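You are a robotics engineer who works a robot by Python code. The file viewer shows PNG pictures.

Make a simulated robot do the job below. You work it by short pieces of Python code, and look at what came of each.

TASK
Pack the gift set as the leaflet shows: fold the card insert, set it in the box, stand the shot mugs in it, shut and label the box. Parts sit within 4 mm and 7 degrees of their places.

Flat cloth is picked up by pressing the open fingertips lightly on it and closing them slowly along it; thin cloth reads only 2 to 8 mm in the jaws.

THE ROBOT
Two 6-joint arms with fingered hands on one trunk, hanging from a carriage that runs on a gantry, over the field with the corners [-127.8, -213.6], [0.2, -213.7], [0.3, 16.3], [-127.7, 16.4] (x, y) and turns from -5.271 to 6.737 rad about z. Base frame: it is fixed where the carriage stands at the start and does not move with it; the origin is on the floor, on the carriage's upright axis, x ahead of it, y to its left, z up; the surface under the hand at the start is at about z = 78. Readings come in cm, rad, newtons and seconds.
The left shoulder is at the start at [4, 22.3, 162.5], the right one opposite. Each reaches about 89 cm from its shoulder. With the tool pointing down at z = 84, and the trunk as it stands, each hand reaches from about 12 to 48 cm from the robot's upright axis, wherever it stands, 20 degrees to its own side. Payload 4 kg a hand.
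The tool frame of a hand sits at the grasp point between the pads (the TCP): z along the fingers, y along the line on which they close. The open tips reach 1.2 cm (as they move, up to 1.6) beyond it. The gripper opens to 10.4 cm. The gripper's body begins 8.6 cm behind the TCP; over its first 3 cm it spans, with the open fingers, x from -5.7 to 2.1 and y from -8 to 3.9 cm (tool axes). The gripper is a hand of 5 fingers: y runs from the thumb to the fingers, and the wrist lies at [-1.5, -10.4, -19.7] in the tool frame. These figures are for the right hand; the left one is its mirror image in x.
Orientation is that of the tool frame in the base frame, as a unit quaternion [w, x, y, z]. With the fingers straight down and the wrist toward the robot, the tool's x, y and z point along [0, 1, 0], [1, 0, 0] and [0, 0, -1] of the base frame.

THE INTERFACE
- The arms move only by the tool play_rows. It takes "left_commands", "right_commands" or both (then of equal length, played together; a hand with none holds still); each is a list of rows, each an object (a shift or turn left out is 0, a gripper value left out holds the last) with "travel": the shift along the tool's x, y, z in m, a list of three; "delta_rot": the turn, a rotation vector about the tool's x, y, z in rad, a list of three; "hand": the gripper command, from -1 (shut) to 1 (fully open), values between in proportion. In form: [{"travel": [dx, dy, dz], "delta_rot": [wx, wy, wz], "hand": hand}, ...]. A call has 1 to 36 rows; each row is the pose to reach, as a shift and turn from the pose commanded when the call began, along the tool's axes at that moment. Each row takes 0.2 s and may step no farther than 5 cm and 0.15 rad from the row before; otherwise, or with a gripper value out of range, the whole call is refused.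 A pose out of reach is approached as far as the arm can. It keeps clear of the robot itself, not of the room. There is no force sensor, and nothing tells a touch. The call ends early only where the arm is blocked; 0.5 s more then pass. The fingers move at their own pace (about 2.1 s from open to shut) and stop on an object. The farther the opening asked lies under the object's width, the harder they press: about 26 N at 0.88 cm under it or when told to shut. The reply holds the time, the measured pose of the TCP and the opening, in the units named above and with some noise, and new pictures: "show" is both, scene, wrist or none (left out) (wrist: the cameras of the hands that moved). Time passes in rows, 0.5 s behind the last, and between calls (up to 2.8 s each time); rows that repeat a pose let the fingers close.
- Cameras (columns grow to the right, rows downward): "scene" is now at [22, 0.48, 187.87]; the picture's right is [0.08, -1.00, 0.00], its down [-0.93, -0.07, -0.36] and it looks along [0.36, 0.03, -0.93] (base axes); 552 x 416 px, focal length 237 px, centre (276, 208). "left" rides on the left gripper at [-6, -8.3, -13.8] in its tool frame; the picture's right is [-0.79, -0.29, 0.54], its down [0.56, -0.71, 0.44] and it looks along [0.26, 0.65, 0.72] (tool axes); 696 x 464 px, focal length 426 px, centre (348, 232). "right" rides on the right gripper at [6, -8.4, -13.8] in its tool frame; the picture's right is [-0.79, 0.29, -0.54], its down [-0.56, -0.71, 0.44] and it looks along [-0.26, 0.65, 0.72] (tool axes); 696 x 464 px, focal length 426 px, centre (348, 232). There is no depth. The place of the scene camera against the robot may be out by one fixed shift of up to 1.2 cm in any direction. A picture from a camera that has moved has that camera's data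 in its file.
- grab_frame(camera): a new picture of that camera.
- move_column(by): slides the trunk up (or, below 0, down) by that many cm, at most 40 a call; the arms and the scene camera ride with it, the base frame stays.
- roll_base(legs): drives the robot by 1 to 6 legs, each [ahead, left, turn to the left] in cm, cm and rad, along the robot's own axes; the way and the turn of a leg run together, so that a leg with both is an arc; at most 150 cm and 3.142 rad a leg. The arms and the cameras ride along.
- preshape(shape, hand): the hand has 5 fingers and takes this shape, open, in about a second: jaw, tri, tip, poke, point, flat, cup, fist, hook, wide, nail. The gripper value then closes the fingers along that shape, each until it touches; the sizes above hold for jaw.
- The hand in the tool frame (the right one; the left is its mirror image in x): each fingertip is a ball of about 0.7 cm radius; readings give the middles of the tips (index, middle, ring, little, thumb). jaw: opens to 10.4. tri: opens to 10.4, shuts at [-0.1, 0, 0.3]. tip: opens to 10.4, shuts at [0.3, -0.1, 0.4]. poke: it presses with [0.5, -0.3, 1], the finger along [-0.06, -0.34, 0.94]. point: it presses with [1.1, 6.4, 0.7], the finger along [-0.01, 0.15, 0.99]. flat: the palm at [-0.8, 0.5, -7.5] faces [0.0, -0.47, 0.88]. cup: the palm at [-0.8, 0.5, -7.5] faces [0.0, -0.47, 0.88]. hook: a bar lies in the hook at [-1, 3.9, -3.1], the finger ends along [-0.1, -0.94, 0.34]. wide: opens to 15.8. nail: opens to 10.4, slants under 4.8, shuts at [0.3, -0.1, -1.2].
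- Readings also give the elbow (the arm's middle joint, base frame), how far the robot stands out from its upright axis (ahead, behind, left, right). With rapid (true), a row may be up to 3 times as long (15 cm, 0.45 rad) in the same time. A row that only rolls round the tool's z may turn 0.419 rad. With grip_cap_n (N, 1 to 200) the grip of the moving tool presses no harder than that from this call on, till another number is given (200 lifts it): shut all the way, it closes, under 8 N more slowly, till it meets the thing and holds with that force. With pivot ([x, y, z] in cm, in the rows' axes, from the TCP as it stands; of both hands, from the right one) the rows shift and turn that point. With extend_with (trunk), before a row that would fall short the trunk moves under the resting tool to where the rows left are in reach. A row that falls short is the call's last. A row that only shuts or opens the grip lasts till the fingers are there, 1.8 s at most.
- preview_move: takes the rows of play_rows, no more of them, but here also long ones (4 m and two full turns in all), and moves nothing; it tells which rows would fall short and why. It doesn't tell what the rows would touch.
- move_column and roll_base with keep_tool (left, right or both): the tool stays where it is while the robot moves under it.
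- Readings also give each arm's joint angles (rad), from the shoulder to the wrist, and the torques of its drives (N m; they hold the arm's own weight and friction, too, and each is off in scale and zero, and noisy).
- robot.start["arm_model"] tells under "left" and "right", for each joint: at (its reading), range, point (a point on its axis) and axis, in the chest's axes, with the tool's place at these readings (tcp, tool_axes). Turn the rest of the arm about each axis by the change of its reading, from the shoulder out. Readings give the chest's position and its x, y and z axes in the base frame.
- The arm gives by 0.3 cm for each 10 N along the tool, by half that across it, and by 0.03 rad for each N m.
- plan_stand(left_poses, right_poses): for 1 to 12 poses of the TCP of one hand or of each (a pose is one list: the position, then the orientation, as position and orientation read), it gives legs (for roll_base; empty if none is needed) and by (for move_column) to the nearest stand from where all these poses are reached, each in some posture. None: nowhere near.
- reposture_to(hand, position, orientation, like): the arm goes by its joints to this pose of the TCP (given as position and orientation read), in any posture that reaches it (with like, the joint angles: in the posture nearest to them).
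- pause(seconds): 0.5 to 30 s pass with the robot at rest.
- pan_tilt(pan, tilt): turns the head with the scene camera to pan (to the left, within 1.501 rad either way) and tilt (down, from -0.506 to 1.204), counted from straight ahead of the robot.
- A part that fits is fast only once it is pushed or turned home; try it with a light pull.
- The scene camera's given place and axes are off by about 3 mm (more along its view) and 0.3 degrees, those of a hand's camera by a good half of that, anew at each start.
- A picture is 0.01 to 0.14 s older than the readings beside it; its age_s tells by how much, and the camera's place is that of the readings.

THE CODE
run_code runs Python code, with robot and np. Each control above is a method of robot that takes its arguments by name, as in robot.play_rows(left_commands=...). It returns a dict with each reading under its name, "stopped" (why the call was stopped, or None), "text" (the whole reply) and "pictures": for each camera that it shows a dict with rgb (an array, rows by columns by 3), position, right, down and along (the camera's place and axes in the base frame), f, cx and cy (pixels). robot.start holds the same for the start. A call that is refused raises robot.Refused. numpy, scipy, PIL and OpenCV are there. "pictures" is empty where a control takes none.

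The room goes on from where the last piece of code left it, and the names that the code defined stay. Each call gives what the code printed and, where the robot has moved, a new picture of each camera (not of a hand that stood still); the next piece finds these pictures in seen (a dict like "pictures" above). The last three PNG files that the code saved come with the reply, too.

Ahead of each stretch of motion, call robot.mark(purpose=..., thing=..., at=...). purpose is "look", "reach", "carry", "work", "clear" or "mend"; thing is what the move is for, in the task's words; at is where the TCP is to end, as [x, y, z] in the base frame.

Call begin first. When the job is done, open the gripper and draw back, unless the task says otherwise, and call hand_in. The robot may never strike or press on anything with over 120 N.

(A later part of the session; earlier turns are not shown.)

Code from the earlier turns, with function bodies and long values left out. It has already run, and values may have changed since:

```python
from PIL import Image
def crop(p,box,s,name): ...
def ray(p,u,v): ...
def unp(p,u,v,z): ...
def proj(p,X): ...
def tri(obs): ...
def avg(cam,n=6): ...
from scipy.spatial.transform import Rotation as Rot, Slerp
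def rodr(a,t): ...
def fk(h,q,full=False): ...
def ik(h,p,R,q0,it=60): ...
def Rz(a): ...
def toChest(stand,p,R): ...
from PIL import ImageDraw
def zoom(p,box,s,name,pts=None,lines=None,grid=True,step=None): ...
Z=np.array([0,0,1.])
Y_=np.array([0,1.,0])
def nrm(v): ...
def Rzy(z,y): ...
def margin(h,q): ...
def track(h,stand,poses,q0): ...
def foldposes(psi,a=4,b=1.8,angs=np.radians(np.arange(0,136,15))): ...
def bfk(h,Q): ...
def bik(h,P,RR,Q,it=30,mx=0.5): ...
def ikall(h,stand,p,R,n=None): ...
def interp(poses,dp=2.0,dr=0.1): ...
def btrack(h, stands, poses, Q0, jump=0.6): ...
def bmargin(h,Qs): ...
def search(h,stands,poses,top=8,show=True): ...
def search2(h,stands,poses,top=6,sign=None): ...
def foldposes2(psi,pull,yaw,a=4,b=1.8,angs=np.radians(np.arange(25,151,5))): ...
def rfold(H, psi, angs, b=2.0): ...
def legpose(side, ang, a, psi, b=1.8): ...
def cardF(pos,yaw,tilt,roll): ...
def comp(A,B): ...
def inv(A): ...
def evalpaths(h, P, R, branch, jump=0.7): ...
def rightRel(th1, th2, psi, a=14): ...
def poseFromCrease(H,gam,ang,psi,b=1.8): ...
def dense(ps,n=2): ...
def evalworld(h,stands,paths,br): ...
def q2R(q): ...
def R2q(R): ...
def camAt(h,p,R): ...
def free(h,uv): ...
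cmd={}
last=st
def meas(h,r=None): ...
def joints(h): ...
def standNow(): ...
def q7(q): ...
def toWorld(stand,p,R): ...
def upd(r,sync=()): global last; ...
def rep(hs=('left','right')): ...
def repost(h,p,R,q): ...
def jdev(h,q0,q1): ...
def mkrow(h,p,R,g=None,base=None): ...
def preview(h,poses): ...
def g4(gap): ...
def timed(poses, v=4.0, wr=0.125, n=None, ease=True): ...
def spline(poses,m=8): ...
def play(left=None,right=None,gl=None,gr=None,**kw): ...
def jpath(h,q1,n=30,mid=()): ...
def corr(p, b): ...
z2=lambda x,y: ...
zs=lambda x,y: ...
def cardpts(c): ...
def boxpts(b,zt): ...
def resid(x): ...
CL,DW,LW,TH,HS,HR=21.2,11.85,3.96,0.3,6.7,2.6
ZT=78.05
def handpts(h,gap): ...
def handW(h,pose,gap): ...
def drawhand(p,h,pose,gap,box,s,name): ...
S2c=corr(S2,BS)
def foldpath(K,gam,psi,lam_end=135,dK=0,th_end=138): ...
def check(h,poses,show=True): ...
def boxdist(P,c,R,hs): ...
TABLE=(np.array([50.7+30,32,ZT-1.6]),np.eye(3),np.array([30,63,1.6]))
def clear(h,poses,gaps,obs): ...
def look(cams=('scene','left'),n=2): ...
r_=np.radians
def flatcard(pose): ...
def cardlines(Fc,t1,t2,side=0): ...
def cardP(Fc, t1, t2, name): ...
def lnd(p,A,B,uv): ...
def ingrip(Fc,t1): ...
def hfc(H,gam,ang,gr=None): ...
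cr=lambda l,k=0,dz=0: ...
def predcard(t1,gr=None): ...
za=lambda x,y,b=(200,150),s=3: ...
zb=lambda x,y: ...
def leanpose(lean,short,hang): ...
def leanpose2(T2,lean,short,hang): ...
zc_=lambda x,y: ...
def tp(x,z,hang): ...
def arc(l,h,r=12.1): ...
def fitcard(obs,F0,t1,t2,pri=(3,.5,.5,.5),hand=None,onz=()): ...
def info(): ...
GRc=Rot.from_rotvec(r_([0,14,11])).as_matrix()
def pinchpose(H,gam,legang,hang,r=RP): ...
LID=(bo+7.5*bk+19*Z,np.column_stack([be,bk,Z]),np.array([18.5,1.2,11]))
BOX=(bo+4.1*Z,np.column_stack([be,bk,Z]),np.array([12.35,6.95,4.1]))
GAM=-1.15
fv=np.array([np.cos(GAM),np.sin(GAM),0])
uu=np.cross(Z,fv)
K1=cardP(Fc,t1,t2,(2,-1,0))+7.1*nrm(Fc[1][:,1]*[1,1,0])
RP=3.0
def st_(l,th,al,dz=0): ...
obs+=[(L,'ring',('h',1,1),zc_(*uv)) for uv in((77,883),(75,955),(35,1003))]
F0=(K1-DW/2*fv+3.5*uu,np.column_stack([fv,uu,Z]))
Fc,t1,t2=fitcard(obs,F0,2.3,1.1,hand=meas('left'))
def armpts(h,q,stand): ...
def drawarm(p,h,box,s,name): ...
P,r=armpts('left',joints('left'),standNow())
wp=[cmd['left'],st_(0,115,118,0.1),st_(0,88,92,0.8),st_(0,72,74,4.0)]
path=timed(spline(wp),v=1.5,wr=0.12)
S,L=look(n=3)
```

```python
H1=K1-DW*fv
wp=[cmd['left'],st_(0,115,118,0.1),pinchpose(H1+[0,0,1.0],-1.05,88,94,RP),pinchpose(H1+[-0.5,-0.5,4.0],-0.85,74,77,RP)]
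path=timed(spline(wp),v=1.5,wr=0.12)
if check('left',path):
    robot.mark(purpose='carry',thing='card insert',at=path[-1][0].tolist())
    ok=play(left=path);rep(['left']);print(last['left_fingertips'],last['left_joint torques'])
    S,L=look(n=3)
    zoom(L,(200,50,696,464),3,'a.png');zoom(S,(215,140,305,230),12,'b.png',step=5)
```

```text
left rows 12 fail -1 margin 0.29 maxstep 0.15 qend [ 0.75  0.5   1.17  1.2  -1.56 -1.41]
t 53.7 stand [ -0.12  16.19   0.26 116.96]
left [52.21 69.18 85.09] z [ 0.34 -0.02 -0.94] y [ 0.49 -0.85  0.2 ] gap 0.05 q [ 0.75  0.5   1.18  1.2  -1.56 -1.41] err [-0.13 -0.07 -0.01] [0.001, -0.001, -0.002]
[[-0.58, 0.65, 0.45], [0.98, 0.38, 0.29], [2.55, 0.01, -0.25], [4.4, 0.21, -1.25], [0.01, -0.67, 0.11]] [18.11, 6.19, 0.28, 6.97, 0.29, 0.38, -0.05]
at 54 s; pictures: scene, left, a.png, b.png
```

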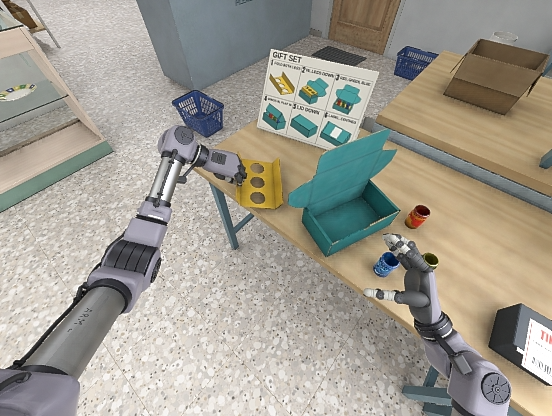

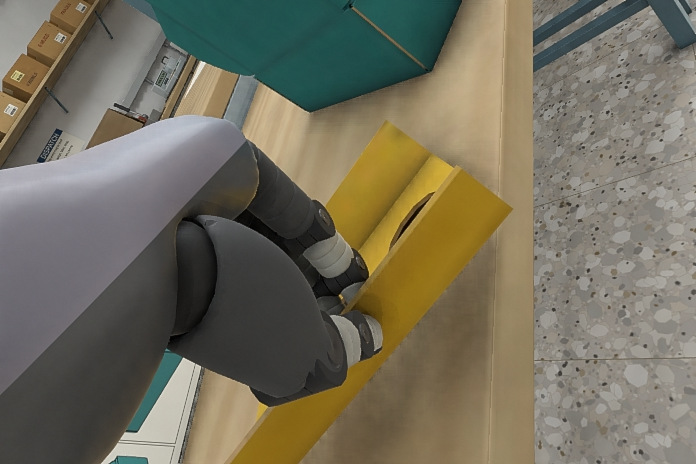

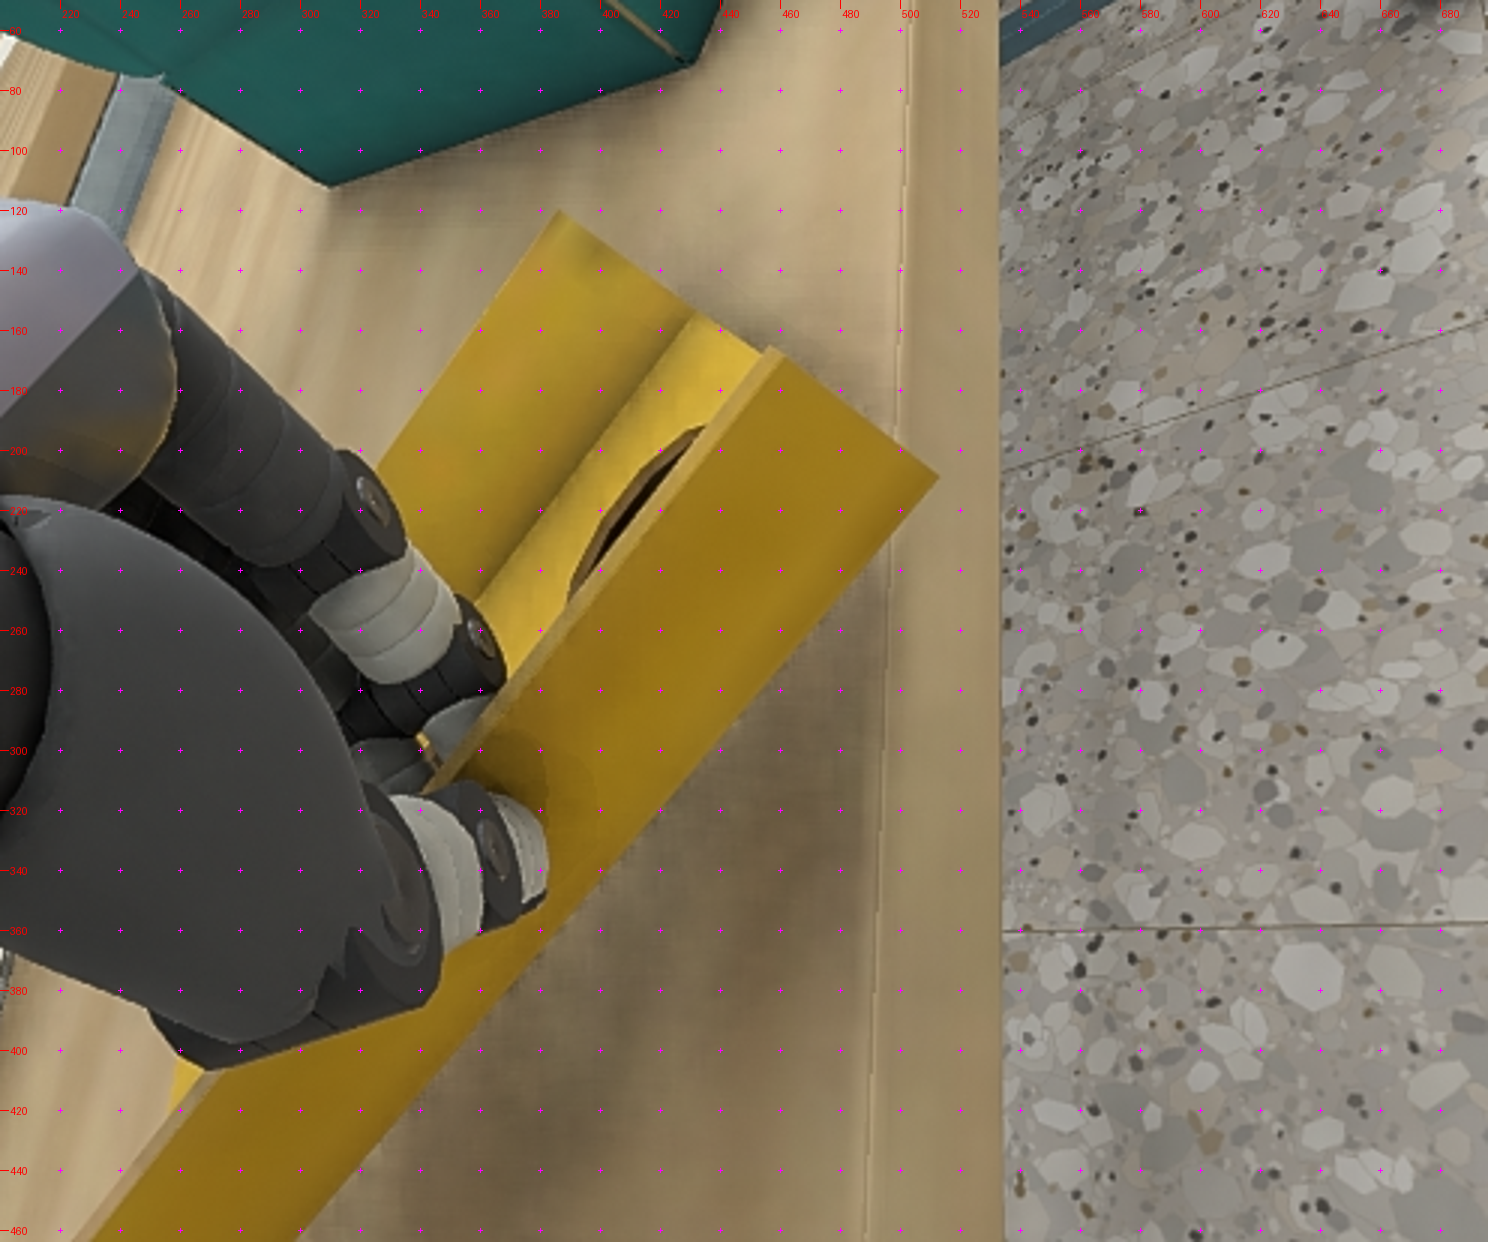

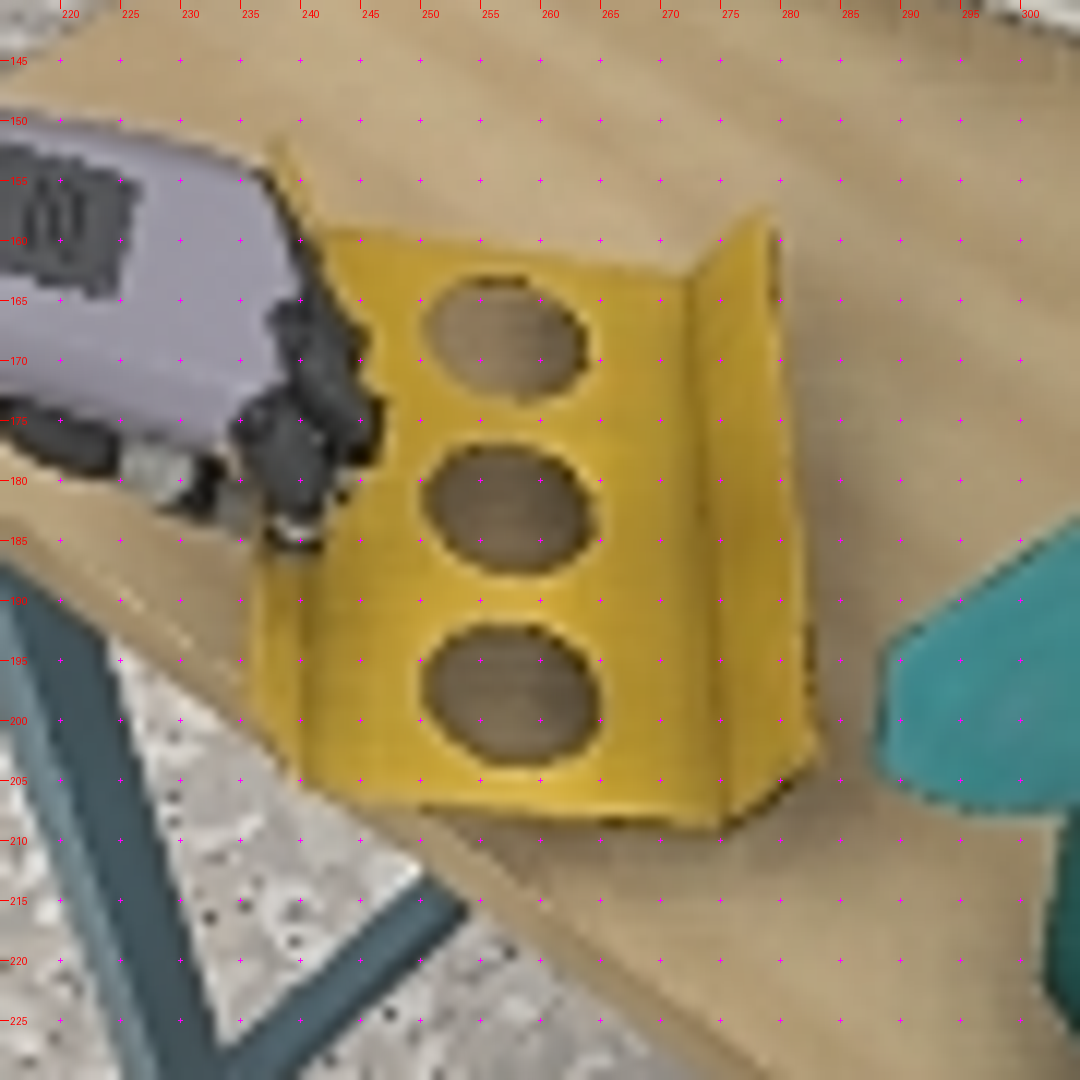

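```python
obs=[(L,(0,-1,-1),zb(783,358)),(L,(0,-1,1),zb(769,346)),(L,(1,-1,-1),zb(940,477)),(L,(2,-1,1),zb(699,312)),(L,(3,-1,1),zb(559,209)),(L,(3,-1,1),(3,1,1),zb(378,465)),(L,(0,-1,-1),(0,1,-1),zb(92,1238)),(L,(1,-1,-1),(1,1,-1),zb(298,1238)),(L,(2,-1,1),(2,1,1),zb(482,595)),
 (S,(3,-1,0),(283.2,202.8)),(S,(2,-1,0),(275.3,209.2)),(S,(3,1,0),(279.2,156.8)),(S,(2,1,1),(272.3,163)),(S,(0,-1,0),(235.6,198)),(S,(0,1,0),(237.6,150.7)),(S,(1,1,1),(241.7,159)),(S,(1,-1,0),(240,206)),
 (S,('h',-1,0),(257.6,198)),(S,('h',0,0),(257.4,182.4)),(S,('h',1,0),(257.1,168.3))]
F0=comp(comp(meas('left'),inv((np.array([7.0,0,0.9]),GRc))),inv(legpose(-1,r_(66),0,0,0)))
Fc,t1,t2=fitcard(obs,F0,1.15,1.1,hand=meas('left'));G7=ingrip(Fc,t1);uu=nrm(Fc[1][:,1]*[1,1,0]);fv=np.cross(uu,Z);info()
zoom(S,(275,115,410,270),7,'a.png');zoom(S2c,(275,115,410,270),7,'b.png')
```

```text
res [ 0.4 -0.1 -0.3 -0.  -0.1  0.5 -0.8  0.  -0.3  0.3 -0.2 -0.1 -0.4 -0.1 -0.2  1.7 -0.2  0.2 -0.5  1.2 -0.5  0.4 -0.3  1.5  0.   0.9 -0.1 -0.4 -0.3 -0.3  0.1
  0.1 -0.   0.7  0.   1.  -0.1] angles [62.44 64.27] +- [1.04 2.83]
tcp in leg frame (along, normal, from edge) [ 7.   -0.02  0.88] rotvec deg [-0.71 11.89 13.15]
tips [57.42 53.77 81.88] [72.71 68.44 82.5 ] knee [55.7  55.68 78.87] [70.99 70.35 79.49] c1 [47.7  63.89 81.89] [63.   78.56 82.51] u [0.72 0.69 0.03] lean 14.76848333226995
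at 54 s; pictures: a.png, b.png
```

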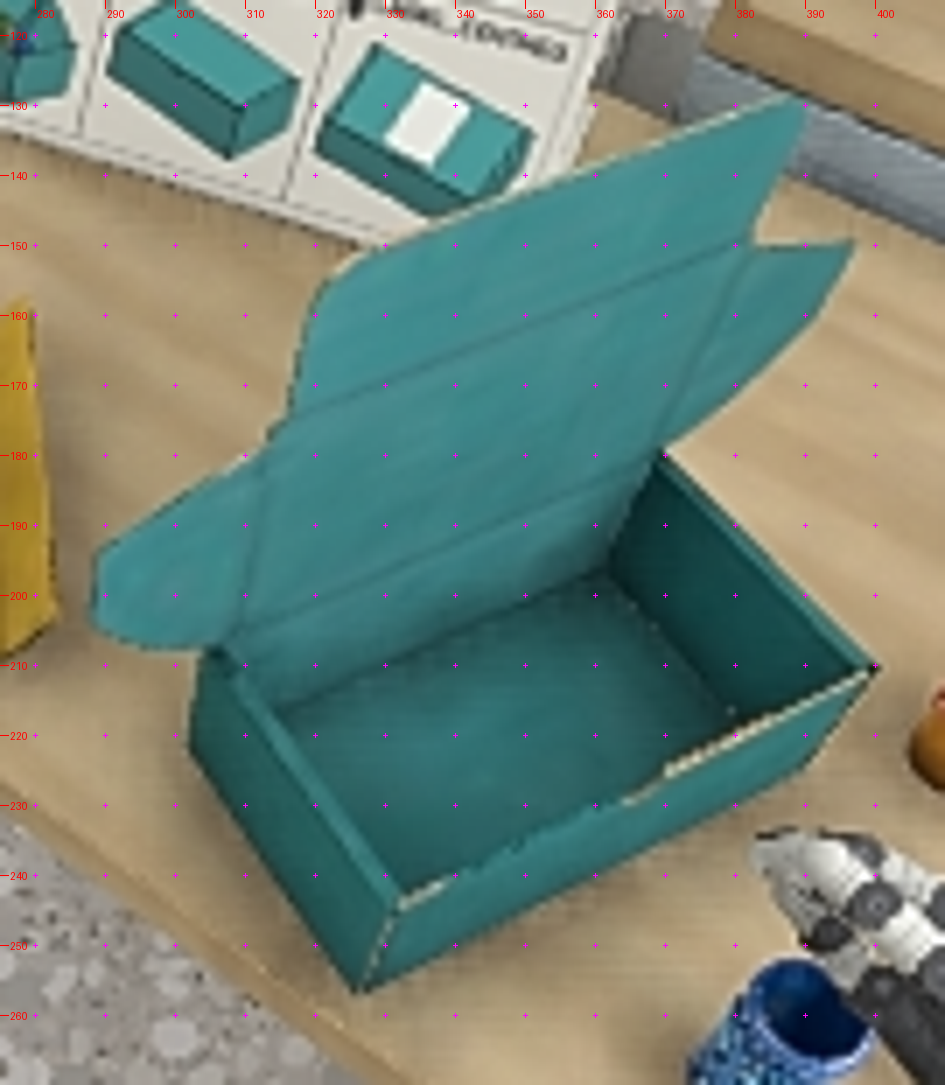

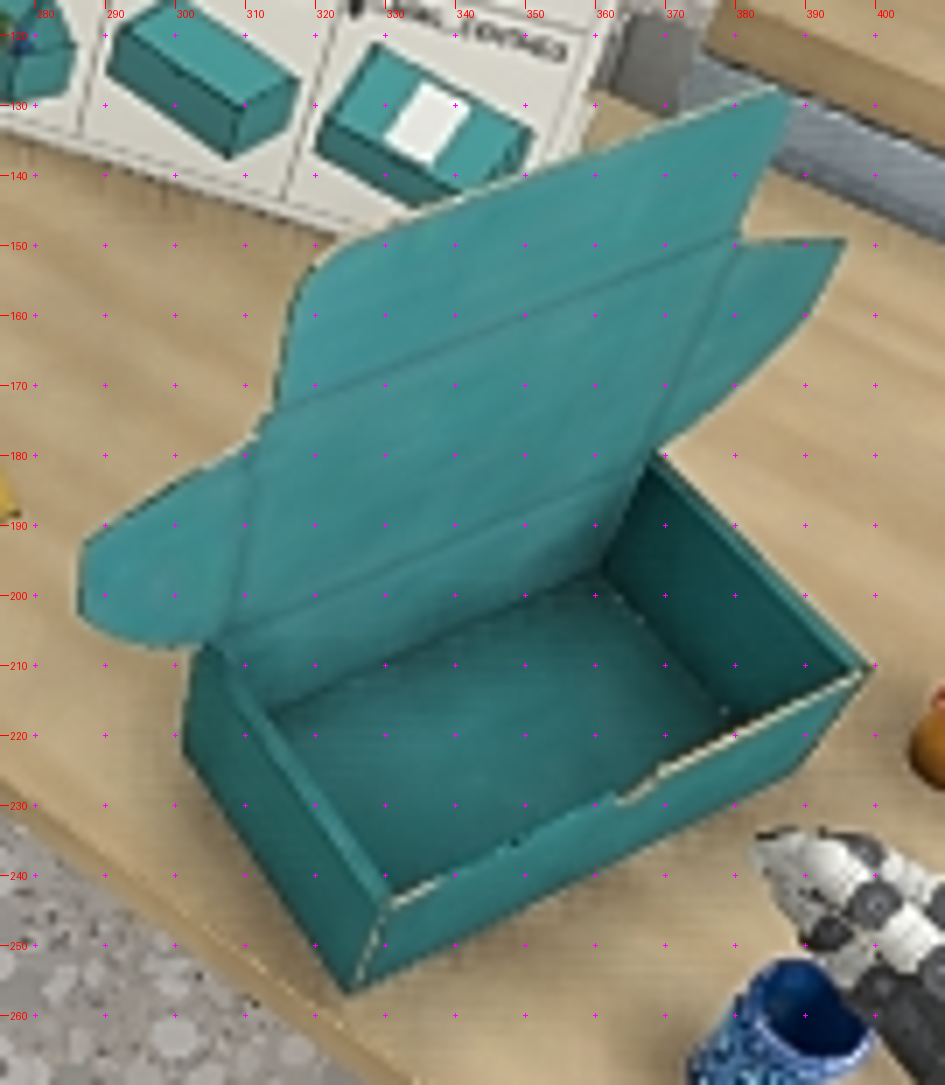

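```python
robot.mark(purpose='reach',thing='card insert',at=[48,22,105])
upd(robot.preshape(shape='tri',hand='right'));print(last['right_fingertips'],last['right_finger_gap']);rep()
S,Rr=look(('scene','right'))
zoom(S,(350,215,530,416),5,'a.png',grid=False)
```

```text
[[1.07, 5.8, 0.25], [-0.95, 6.03, 0.47], [-2.6, -0.86, -5.1], [-4.21, -1.06, -5.74], [0.0, -5.85, 0.19]] 10.37
t 54.6 stand [ -0.14  16.18   0.26 116.96]
left [52.21 69.16 85.09] z [ 0.34 -0.02 -0.94] y [ 0.49 -0.85  0.19] gap 0.04 q [ 0.75  0.5   1.18  1.2  -1.56 -1.41] err [-0.13 -0.09 -0.01] [0.003, 0.002, -0.004]
right [48.07 21.58 98.81] z [-0.29  0.94  0.16] y [0.87 0.18 0.47] gap 10.37 q [ 0.05  0.19  2.    1.94 -0.81 -0.04] err [-0.03 -0.12 -0.02] [0.0, 0.0, 0.0]
at 55 s; pictures: scene, a.png
```

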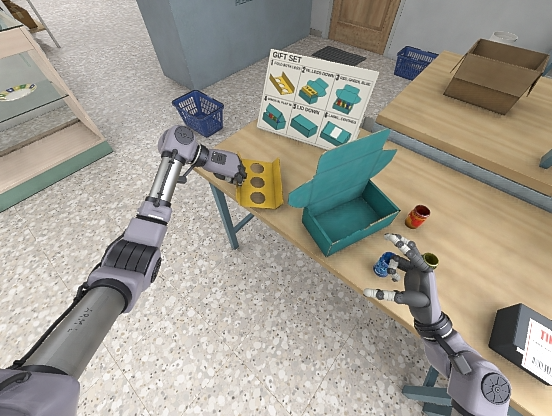

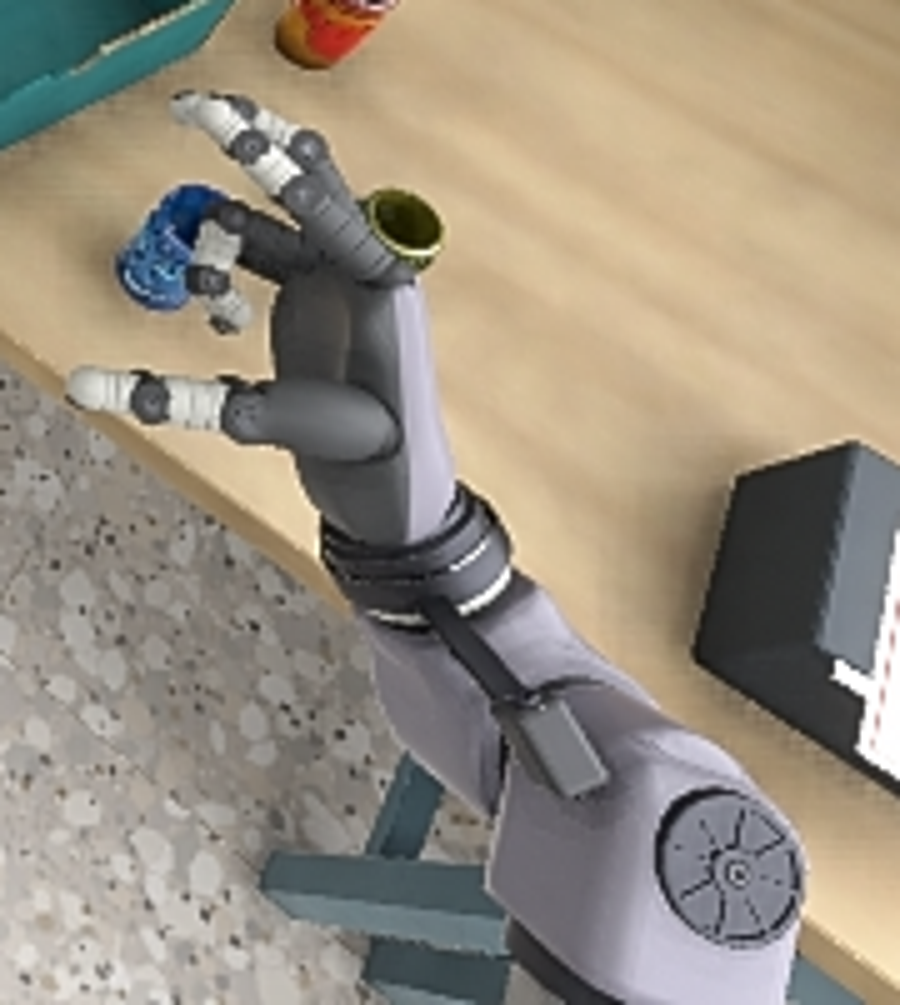

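```python
def handpts(h,gap,shape=None):
    shape=shape or last[h+'_shape'];s=gap/10.4;L=[]
    def chain(ch):
        for a,b in zip(ch[:-1],ch[1:]):L.extend([np.array(a,float)*(1-t)+np.array(b,float)*t for t in(0,.5)])
        L.append(np.array(ch[-1],float))
    for i,(xo,xs,dz) in enumerate(((1.1,.6,0),(-1,-1,0),(-3.1,-2.6,-.4),(-5.0,-4.6,-1.9))):
        x=xs+(xo-xs)*s;xm=max(xo,-4.6)
        if (shape=='tri' and i>=2) or (shape=='tip' and i>=1):
            d=-0.8*(i==3);chain([(xm,2.2,-8.0+d,1.2),(xm,2.3,-3.7+d,1.05),(xm+.2,0,-3.2+d,.9),(xs+.2,-.9,-5.1+d,.72)])
        else:chain([(xm,2.3,-8.0,1.2),(xm,3.1+1.9*s,-3.6-s+dz*.6,1.05),(x,2.0+3.9*s,-1.4-.6*s+dz*.8,.9),(x,.7+5.15*s,.4+dz,.72)])
    chain([(0.3,-3.2,-10,1.9),(0.3,-3.0-.6*s,-6.5,1.4),(0,-2.4-2.8*s,-2.4-.2*s,1.0),(0,-.8-5.15*s,.25,.75)])
    L+=[(0,0,-10.2,2.2),(-3.5,0,-10.2,2.2),(-.3,-3.5,-12.5,2.6),(-3.1,-3.5,-12.5,2.6),(-1.5,-7,-15.5,3.3),(-1.5,-10.4,-19.7,4.8),(6,-8.7,-14.2,1.4),(6.4,-10,-15.8,1.6)]
    L=np.array(L,float)
    if h=='left':L[:,0]*=-1
    return L
def cardcloud(Fc,t1,t2):
    prof=[(-DW/2-LW*np.cos(t1),LW*np.sin(t1)),(-DW/2,0),(0,0),(DW/2,0),(DW/2+LW*np.cos(t2),LW*np.sin(t2))]
    return np.array([[a,b,n] for a,n in prof for b in np.linspace(-CL/2,CL/2,5)])@Fc[1].T+Fc[0]
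def armclear(h,poses,obs,gap=5,stand=None,q0=None):
    stand=stand or standNow();Qs,fail=btrack(h,[stand],poses,[joints(h) if q0 is None else q0],jump=0.9);out=[]
    for ps,q in zip(poses,Qs[:,0]):
        P,r=armpts(h,q,stand);P2,r2=handW(h,ps,gap);P=np.vstack([P,P2]);r=np.r_[r,r2];out.append(min((boxdist(P,*o)-r).min() for o in obs))
    return np.array(out)
TH1=r_(69);TH2=r_(65);RHO=r_(6)
LinC=comp(legpose(-1,TH1,0,0,0),G7)
RinC=(np.array([0,0.15,0.6]),Rzy([np.sin(RHO),0,np.cos(RHO)],Y_));Rpre=comp(RinC,(np.array([0,0,-6.]),np.eye(3)));Lout=comp(LinC,(np.array([0,0,-5.]),np.eye(3)))
rs=np.random.RandomState(3);N=4000;SN=standNow()
par=np.column_stack([rs.uniform(50,60,N),rs.uniform(16,36,N),rs.uniform(98,116,N),rs.uniform(-.3,.9,N),rs.uniform(-.2,1.1,N),rs.uniform(-2.0,-0.6,N)])
Fs=[cardF(p[:3],*p[3:6]) for p in par]
mL,QL=evalworld('left',[SN]*N,[[comp(F,LinC),comp(F,Lout)] for F in Fs],np.array([[.4,.1,1.8,2,-1.3,-2]]))
sel=np.where(mL>0.2)[0];print(len(sel))
mR,QR=evalworld('right',[SN]*len(sel),[[comp(Fs[i],Rpre),comp(Fs[i],RinC)] for i in sel],np.array([[.3,.1,1.8,2,-1,-.2]]))
sc=np.minimum(mR,mL[sel]);k=0
for j in np.argsort(-sc)[:60]:
    i=sel[j];cl=armclear('left',[comp(Fs[i],LinC),comp(Fs[i],Lout)],[LID,BOX],2,q0=QL[i,0]).min();cc=min(boxdist(cardcloud(Fs[i],TH1,TH2),*o).min() for o in(LID,BOX))
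    if min(cl,cc)>4 and k<12:k+=1;print('%.2f %.1f %.1f'%(sc[j],cl,cc),par[i],QL[i,0],QR[j,-1])
```

```text
1297
0.43 4.3 6.8 [54.36 26.42 99.48  0.42  0.11 -1.24] [ 0.33  0.03  1.4   2.29 -1.4  -1.94] [ 0.3   0.03  1.68  1.84 -0.97  0.41]
0.43 4.2 6.8 [ 55.37  24.78 104.26   0.49   0.3   -1.04] [ 0.33  0.02  1.72  1.99 -1.27 -1.82] [ 0.44  0.06  1.45  2.25 -1.1   0.17]
0.41 9.4 6.8 [50.59 25.7  98.12  0.53  0.   -1.02] [ 0.04  0.06  1.94  1.99 -1.11 -1.62] [ 0.19  0.01  1.71  1.99 -1.    0.5 ]
0.39 8.9 5.4 [ 51.15  28.33 101.22   0.85   0.25  -1.17] [-0.01  0.03  1.94  2.11 -1.   -2.1 ] [ 0.51 -0.01  1.33  2.09 -1.41  0.32]
0.39 4.4 10.8 [ 54.28  22.35 103.79   0.28  -0.07  -1.  ] [ 0.33 -0.01  1.78  1.92 -1.28 -1.32] [ 0.15  0.02  1.96  1.7  -0.69  0.8 ]
0.39 4.3 8.6 [ 55.75  27.74 113.73   0.72   0.62  -1.14] [ 0.42  0.08  1.84  1.99 -1.17 -1.99] [ 0.79 -0.    1.14  2.31 -1.4   0.04]
0.38 4.7 12.5 [ 52.93  25.5  115.13   0.51   0.65  -1.01] [ 0.48  0.1   1.91  1.95 -1.28 -1.81] [ 0.61  0.01  1.45  2.37 -1.2   0.03]
0.38 7.2 4.8 [ 54.39  27.21 102.28   0.6    0.44  -0.99] [ 0.26  0.1   1.81  1.97 -1.22 -1.95] [ 0.58 -0.01  1.11  2.35 -1.39 -0.02]
0.38 9.6 6.4 [51.   28.45 99.14  0.7  -0.08 -1.15] [-0.05  0.03  1.97  2.1  -0.94 -1.75] [ 0.3  -0.02  1.68  1.78 -1.17  0.71]
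0.38 6.6 6.2 [53.09 27.19 98.56  0.43  0.02 -1.06] [ 0.21  0.1   1.7   2.13 -1.23 -1.69] [ 0.23 -0.03  1.68  1.91 -0.93  0.46]
0.38 8.1 4.9 [ 55.93  26.83 109.48   0.66   0.17  -1.11] [ 0.24 -0.03  1.97  1.88 -1.01 -1.62] [ 0.54  0.04  1.55  2.   -1.11  0.57]
0.37 5.6 4.8 [56.69 28.46 99.26  0.51 -0.17 -1.17] [ 0.2   0.04  1.67  2.16 -1.07 -1.62] [ 0.35 -0.03  1.67  1.61 -1.    0.81]
at 55 s; pictures: none, as the robot has not moved
```

```python
Fh=cardF([53,25.5,102.5],0.5,0.15,-1.15)
Lh=comp(Fh,LinC);Rp=comp(Fh,Rpre);Rg=comp(Fh,RinC)
print(Lh[0],Rp[0],[np.round(q,2) for q in ikall('left',SN,*Lh)],[np.round(q,2) for q in ikall('right',SN,*Rp)])
sl=Slerp([0,1],Rot.from_matrix([cmd['left'][1],Lh[1]]))
def tryp(v1,v2,v3,s=(0.25,0.55,0.85)):
    wp=[cmd['left']]+[(np.array(v,float),sl(t).as_matrix()) for v,t in zip((v1,v2,v3),s)]+[Lh]
    path=timed(spline(wp),v=3.8,wr=0.11);check('left',path)
    cc=[min(boxdist(cardcloud(comp(p,inv(LinC)),r_(63),TH2),*o).min() for o in(LID,BOX,TABLE)) for p in path]
    print(np.round(cc,1));print(np.round(armclear('left',path,[LID,BOX],0.3),1));return path
pathL=tryp((48,68,103),(43,54,112),(43,36,106))
pathR=timed([cmd['right'],Rp],n=len(pathL));check('right',pathR)
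print(np.round([np.linalg.norm(cardcloud(comp(p,inv(LinC)),TH1,TH2)[:,None]-handW('right',q,10.4)[0][None],axis=2).min() for p,q in zip(pathL,pathR)],1))
```

```text
[47.94 28.99 96.76] [55.72 21.69 99.79] [array([ 0.24, -0.13,  1.35, -1.09,  1.39,  1.  ]), array([ 0.21,  0.03,  1.73,  2.14, -1.22, -1.82])] [array([ 0.36,  0.18,  1.51,  2.17, -1.08,  0.29])]
left rows 20 fail -1 margin 0.35 maxstep 0.16 qend [ 0.21  0.03  1.73  2.14 -1.22 -1.82]
[3.8 4.7 4.1 3.4 2.6 2.5 3.7 3.  5.5 5.6 6.  2.8 1.7 1.1 0.7 3.3 5.3 6.6 7.2 7.5]
[14.9 15.  15.2 15.4 15.6 15.8 14.8 13.1 11.6 10.3  9.2  7.8  7.3  7.3  8.5 10.6 10.7  9.5  8.3  7.4]
right rows 20 fail -1 margin 0.52 maxstep 0.03 qend [ 0.36  0.18  1.51  2.17 -1.08  0.29]
[34.3 32.5 30.8 29.6 29.2 29.5 28.6 27.5 26.5 25.6 24.7 23.1 21.5 19.6 17.3 14.6 11.5  8.5  6.1  5.2]
at 55 s; pictures: none, as the robot has not moved
```

```python
pathL=tryp((44,71,105),(40,53,117),(41,32,110),(0.3,0.6,0.88))
cc=[min(boxdist(cardcloud(comp(p,inv(LinC)),r_(63),TH2),*o).min() for o in(LID,BOX)) for p in pathL]
pathR=timed([cmd['right'],Rp],n=len(pathL))
if min(cc)>3.8 and check('left',pathL) and check('right',pathR):
    robot.mark(purpose='carry',thing='card insert',at=Lh[0].tolist())
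    play(left=pathL,right=pathR);rep()
    S,L,Rr=look(('scene','left','right'),3)
    zoom(Rr,(0,0,696,464),2,'a.png',lines=cardlines(Fh,TH1,TH2,-1));zoom(L,(0,0,696,464),2,'b.png',lines=cardlines(Fh,TH1,TH2,-1));zoom(S,(290,170,470,350),6,'c.png',lines=cardlines(Fh,TH1,TH2))
```

```text
left rows 24 fail -1 margin 0.15 maxstep 0.23 qend [ 0.21  0.03  1.73  2.14 -1.22 -1.82]
[ 3.6  5.1  4.8  5.   5.6  6.7  8.4  8.4  8.7 10.1 11.1 11.5 10.2  8.7  7.8  7.1  7.2  7.2  7.9  8.1  8.2  8.1  7.7  7.5]
[15.2 16.  16.9 17.9 18.9 19.9 20.5 19.6 18.1 16.8 15.8 15.1 14.3 13.2 12.8 13.1 13.3 14.2 14.1 13.1 11.7 10.   8.2  7.4]
left rows 24 fail -1 margin 0.15 maxstep 0.23 qend [ 0.21  0.03  1.73  2.14 -1.22 -1.82]
right rows 24 fail -1 margin 0.52 maxstep 0.02 qend [ 0.36  0.18  1.51  2.17 -1.08  0.29]
t 59.9 stand [ -0.17  16.18   0.26 116.96]
left [47.88 28.88 96.66] z [ 0.65 -0.76  0.02] y [-0.3  -0.23  0.93] gap 0.01 q [ 0.21  0.02  1.72  2.13 -1.23 -1.83] err [-0.06 -0.11 -0.1 ] [-0.003, -0.003, -0.001]
right [55.52 21.69 99.62] z [-0.48  0.72  0.5 ] y [0.87 0.47 0.15] gap 10.37 q [ 0.36  0.18  1.5   2.18 -1.08  0.28] err [-0.2  -0.   -0.17] [0.001, -0.004, -0.001]
at 60 s; pictures: scene, right, left, a.png, b.png, c.png
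```

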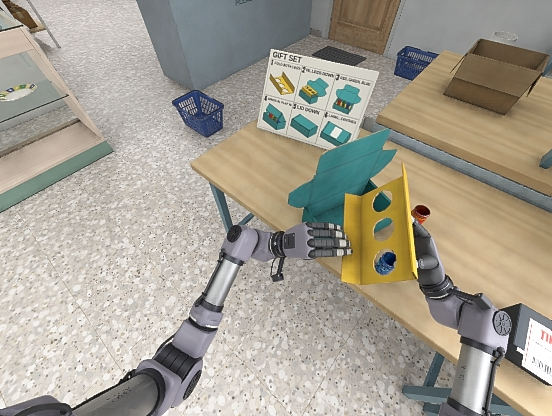

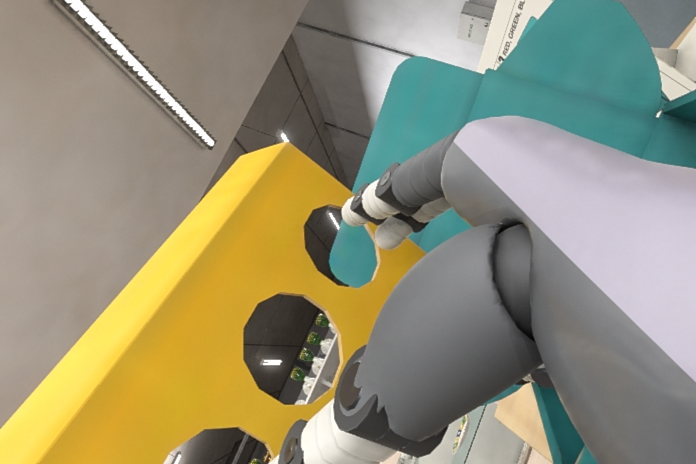

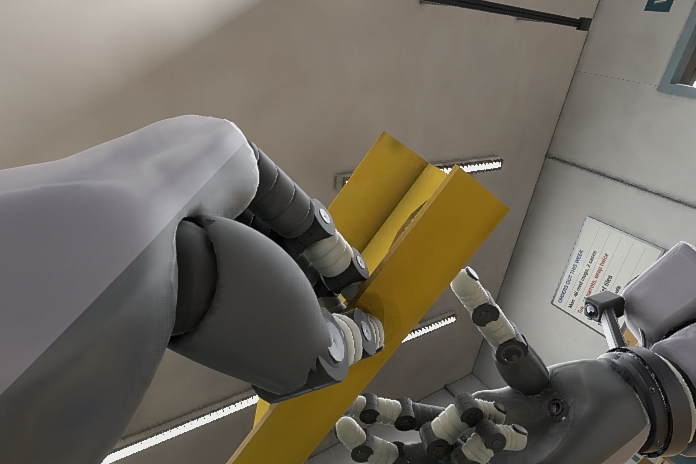

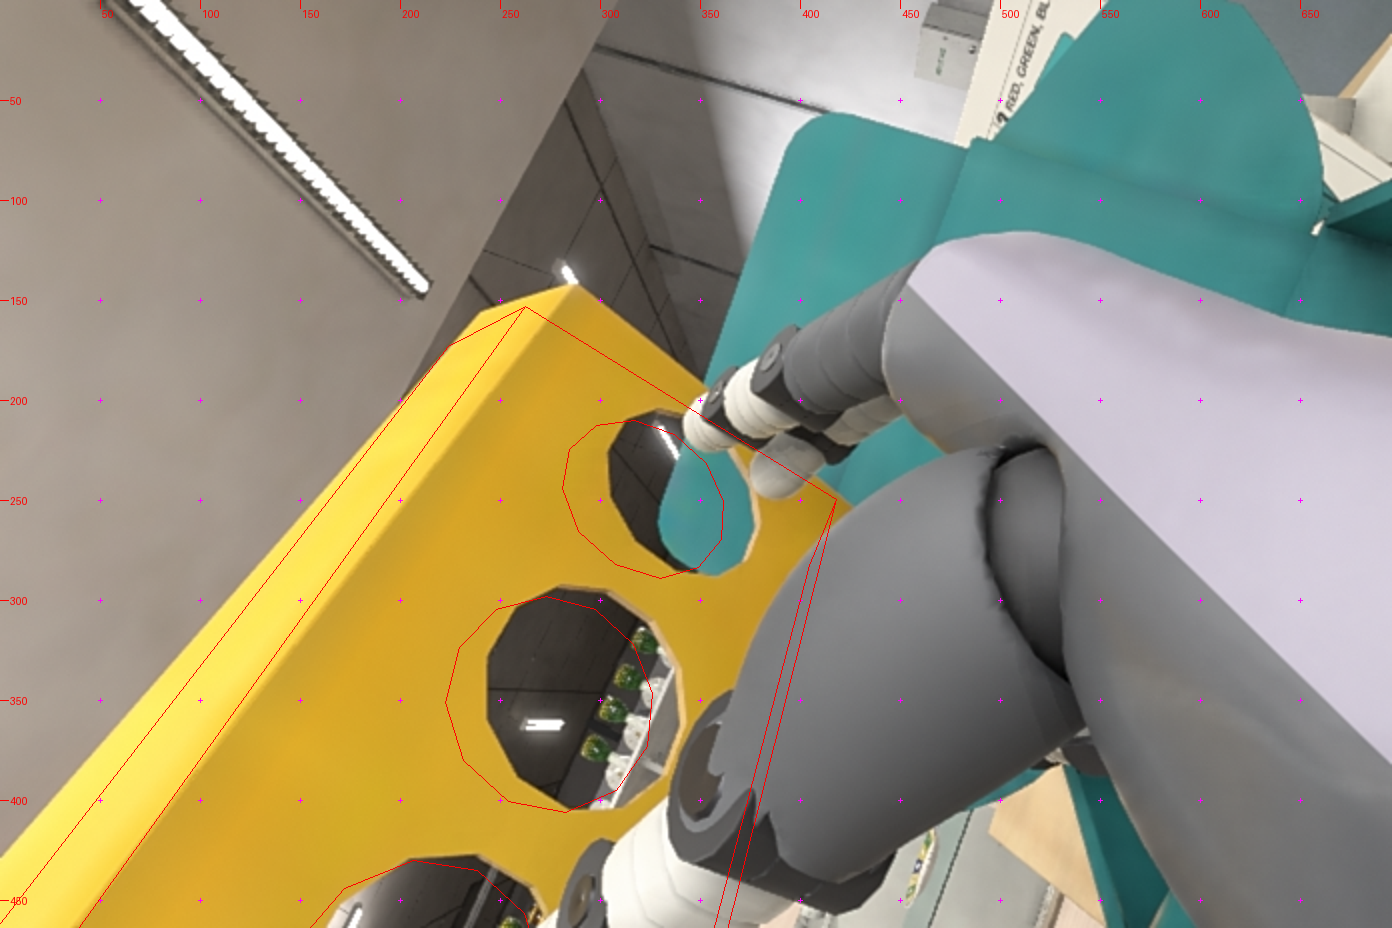

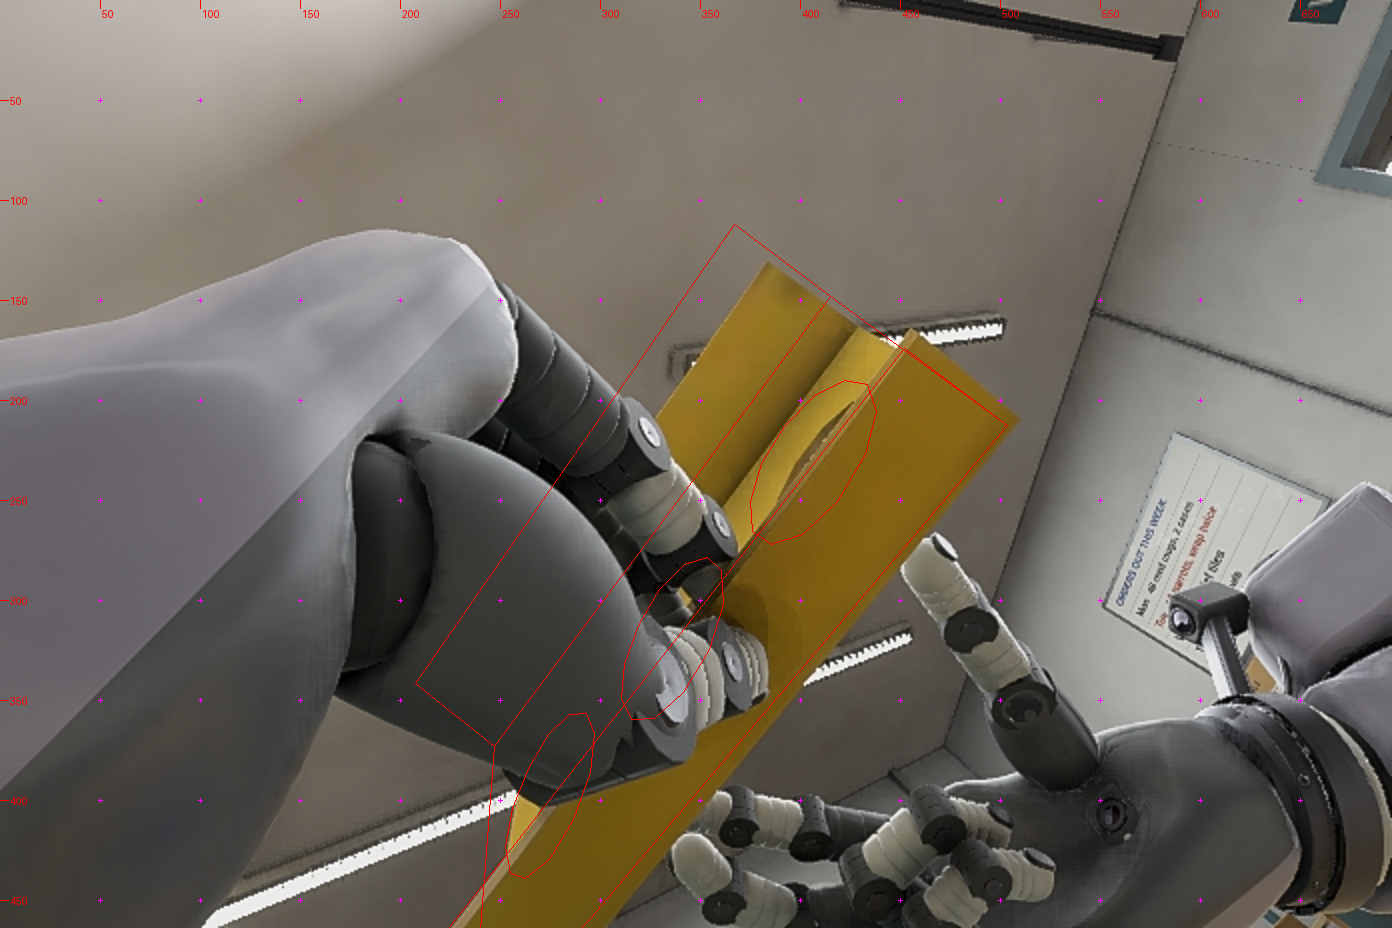

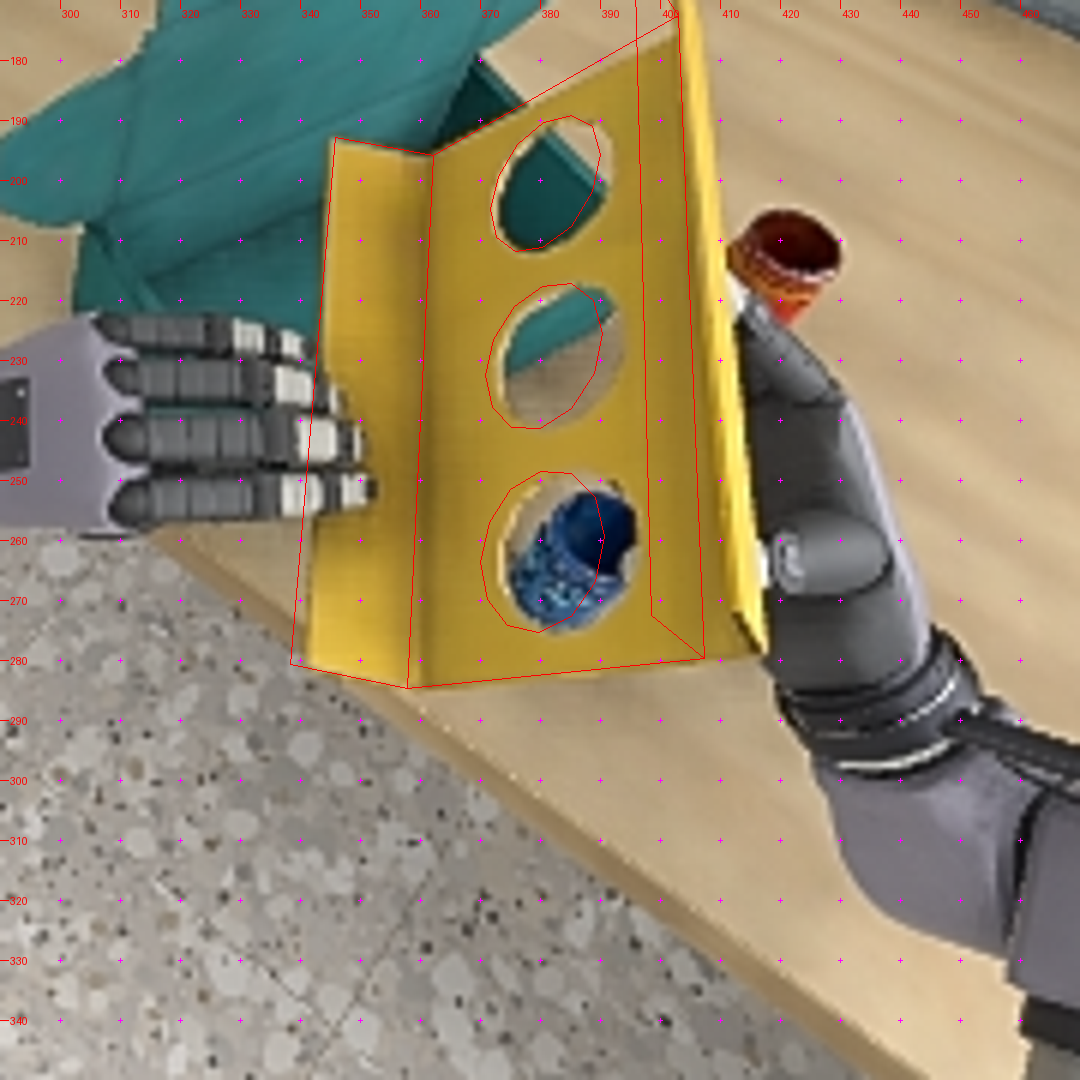

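```python
h2=lambda x,y:(x/2,y/2);s6=lambda x,y:(290+x/6,170+y/6)
def mkobs(Rr):
    obs=[(L,(0,-1,-1),h2(917,335)),(L,(0,-1,1),h2(910,328)),(L,(1,-1,-1),h2(1019,419)),(L,(2,-1,1),h2(860,327)),(L,(3,-1,1),h2(769,262)),(L,(3,-1,1),(3,1,1),h2(657,413)),(L,(0,-1,-1),(0,1,-1),h2(463,926)),(L,(1,-1,-1),(1,1,-1),h2(610,926)),
     (S,(0,-1,0),s6(306,662)),(S,(0,1,1),s6(327,141)),(S,(1,1,1),s6(430,155)),(S,(1,-1,0),s6(420,688)),(S,(2,-1,-1),s6(768,655)),(S,(3,-1,1),s6(733,613)),(S,('h',-1,0),s6(567,553)),(S,('h',0,0),s6(560,358)),(S,('h',1,0),s6(554,183)),
     (Rr,(2,1,-1),h2(577,283)),(Rr,(3,1,-1),h2(482,311)),(Rr,(3,-1,-1),(3,1,-1),h2(2,857)),(Rr,(2,-1,-1),(2,1,-1),h2(110,900)),(Rr,(1,1,-1),(2,1,-1),h2(700,380)),(Rr,(1,1,-1),(2,1,-1),h2(850,503))]
    obs+=[(Rr,'ring',('h',1,-1),h2(*uv)) for uv in((657,409),(625,420),(609,455),(611,497),(634,543),(671,571),(712,576),(747,561),(759,522),(755,480))]
    obs+=[(Rr,'ring',('h',0,-1),h2(*uv)) for uv in((560,585),(516,604),(488,657),(489,720),(519,777),(570,811),(630,810),(686,712),(681,668),(654,620),(608,590))]
    obs+=[(Rr,'ring',('h',-1,-1),h2(*uv)) for uv in((410,858),(478,854),(532,885),(352,895))]
    return obs
obs=mkobs(Rr)
Fc,t1,t2=fitcard(obs,Fh,1.1,1.1,hand=meas('left'));G8=ingrip(Fc,t1)
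Fr,a,b=fitcard([o for o in obs if o[0] is Rr],Fc,t1,t2);Fo,a,b=fitcard([o for o in obs if o[0] is not Rr],Fc,t1,t2)
print(Fc[0],Fr[0],Fo[0],np.degrees(Rot.from_matrix(Fr[1]@Fo[1].T).as_rotvec()))
tips=np.array(last['right_fingertips'])@meas('right')[1].T+meas('right')[0]
print(proj(Rr,tips[:2]),proj(L,tips))
zoom(Rr,(150,130,450,464),3.5,'a.png',lines=cardlines(Fc,t1,t2,-1),pts=tips[:2],grid=False);zoom(L,(320,250,560,464),5,'b.png',pts=tips,grid=False)
```

```text
res [-1.4  0.5 -2.7  0.8  1.5  2.9 -0.2  2.6 -0.3  2.5  2.9  0.7  2.1 -0.9  2.9  0.4  1.9 -2.6  3.6 -0.8  2.3 -1.4  2.1 -2.7  1.1 -1.   1.1 -1.3  2.2 -1.6  4.4
  0.  -1.   0.5 -0.1  0.6  6.7  0.9  1.4  0.2  0.5 -0.6 -0.5  0.1 -0.1 -0.8  0.4 -0.   1.6 -0.1  0.5 -0.3 -0.5 -0.3  0.4  1.5  0.7  0.9  0.6 -0.1 -0.7 -0.7
 -0.3 -0.8  0.2] angles [65.72 65.5 ] +- [1.6 1.1]
tcp in leg frame (along, normal, from edge) [ 7.13 -0.02  0.78] rotvec deg [-5.65 11.03 15.2 ]
res [-0.1 -0.3 -0.5 -1.2 -0.6  2.2  0.5 -0.3  0.4  0.9 -0.2 -0.2  0.3  0.1 -0.8  0.  -0.9  0.6  0.6  1.3  0.4 -0.  -0.1  0.3  1.  -0.2  0.1  0.3  0.1  0.1 -0.5
 -0.8  0.4] angles [66.22 62.55] +- [28.52  1.68]
res [ 0.1  0.4 -1.4  0.5 -0.4  1.  -2.   0.2 -1.5  0.3  0.5 -0.1 -1.6 -0.1  3.4  0.9  1.7 -1.5  2.7  0.7  2.4  0.   2.2 -0.   1.3  0.3  0.9 -0.1  1.6 -0.5  3.4] angles [63.69 63.42] +- [1.36 1.62]
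[ 53.57  24.95 101.67] [ 53.55  25.09 101.63] [ 53.51  24.88 101.98] [-0.09  0.16 -0.89]
[[354.68 210.01]
 [385.32 232.05]] [[346.65 408.42]
 [343.99 433.09]
 [494.98 419.14]
 [516.26 442.52]
 [465.43 284.79]]
at 60 s; pictures: a.png, b.png
```

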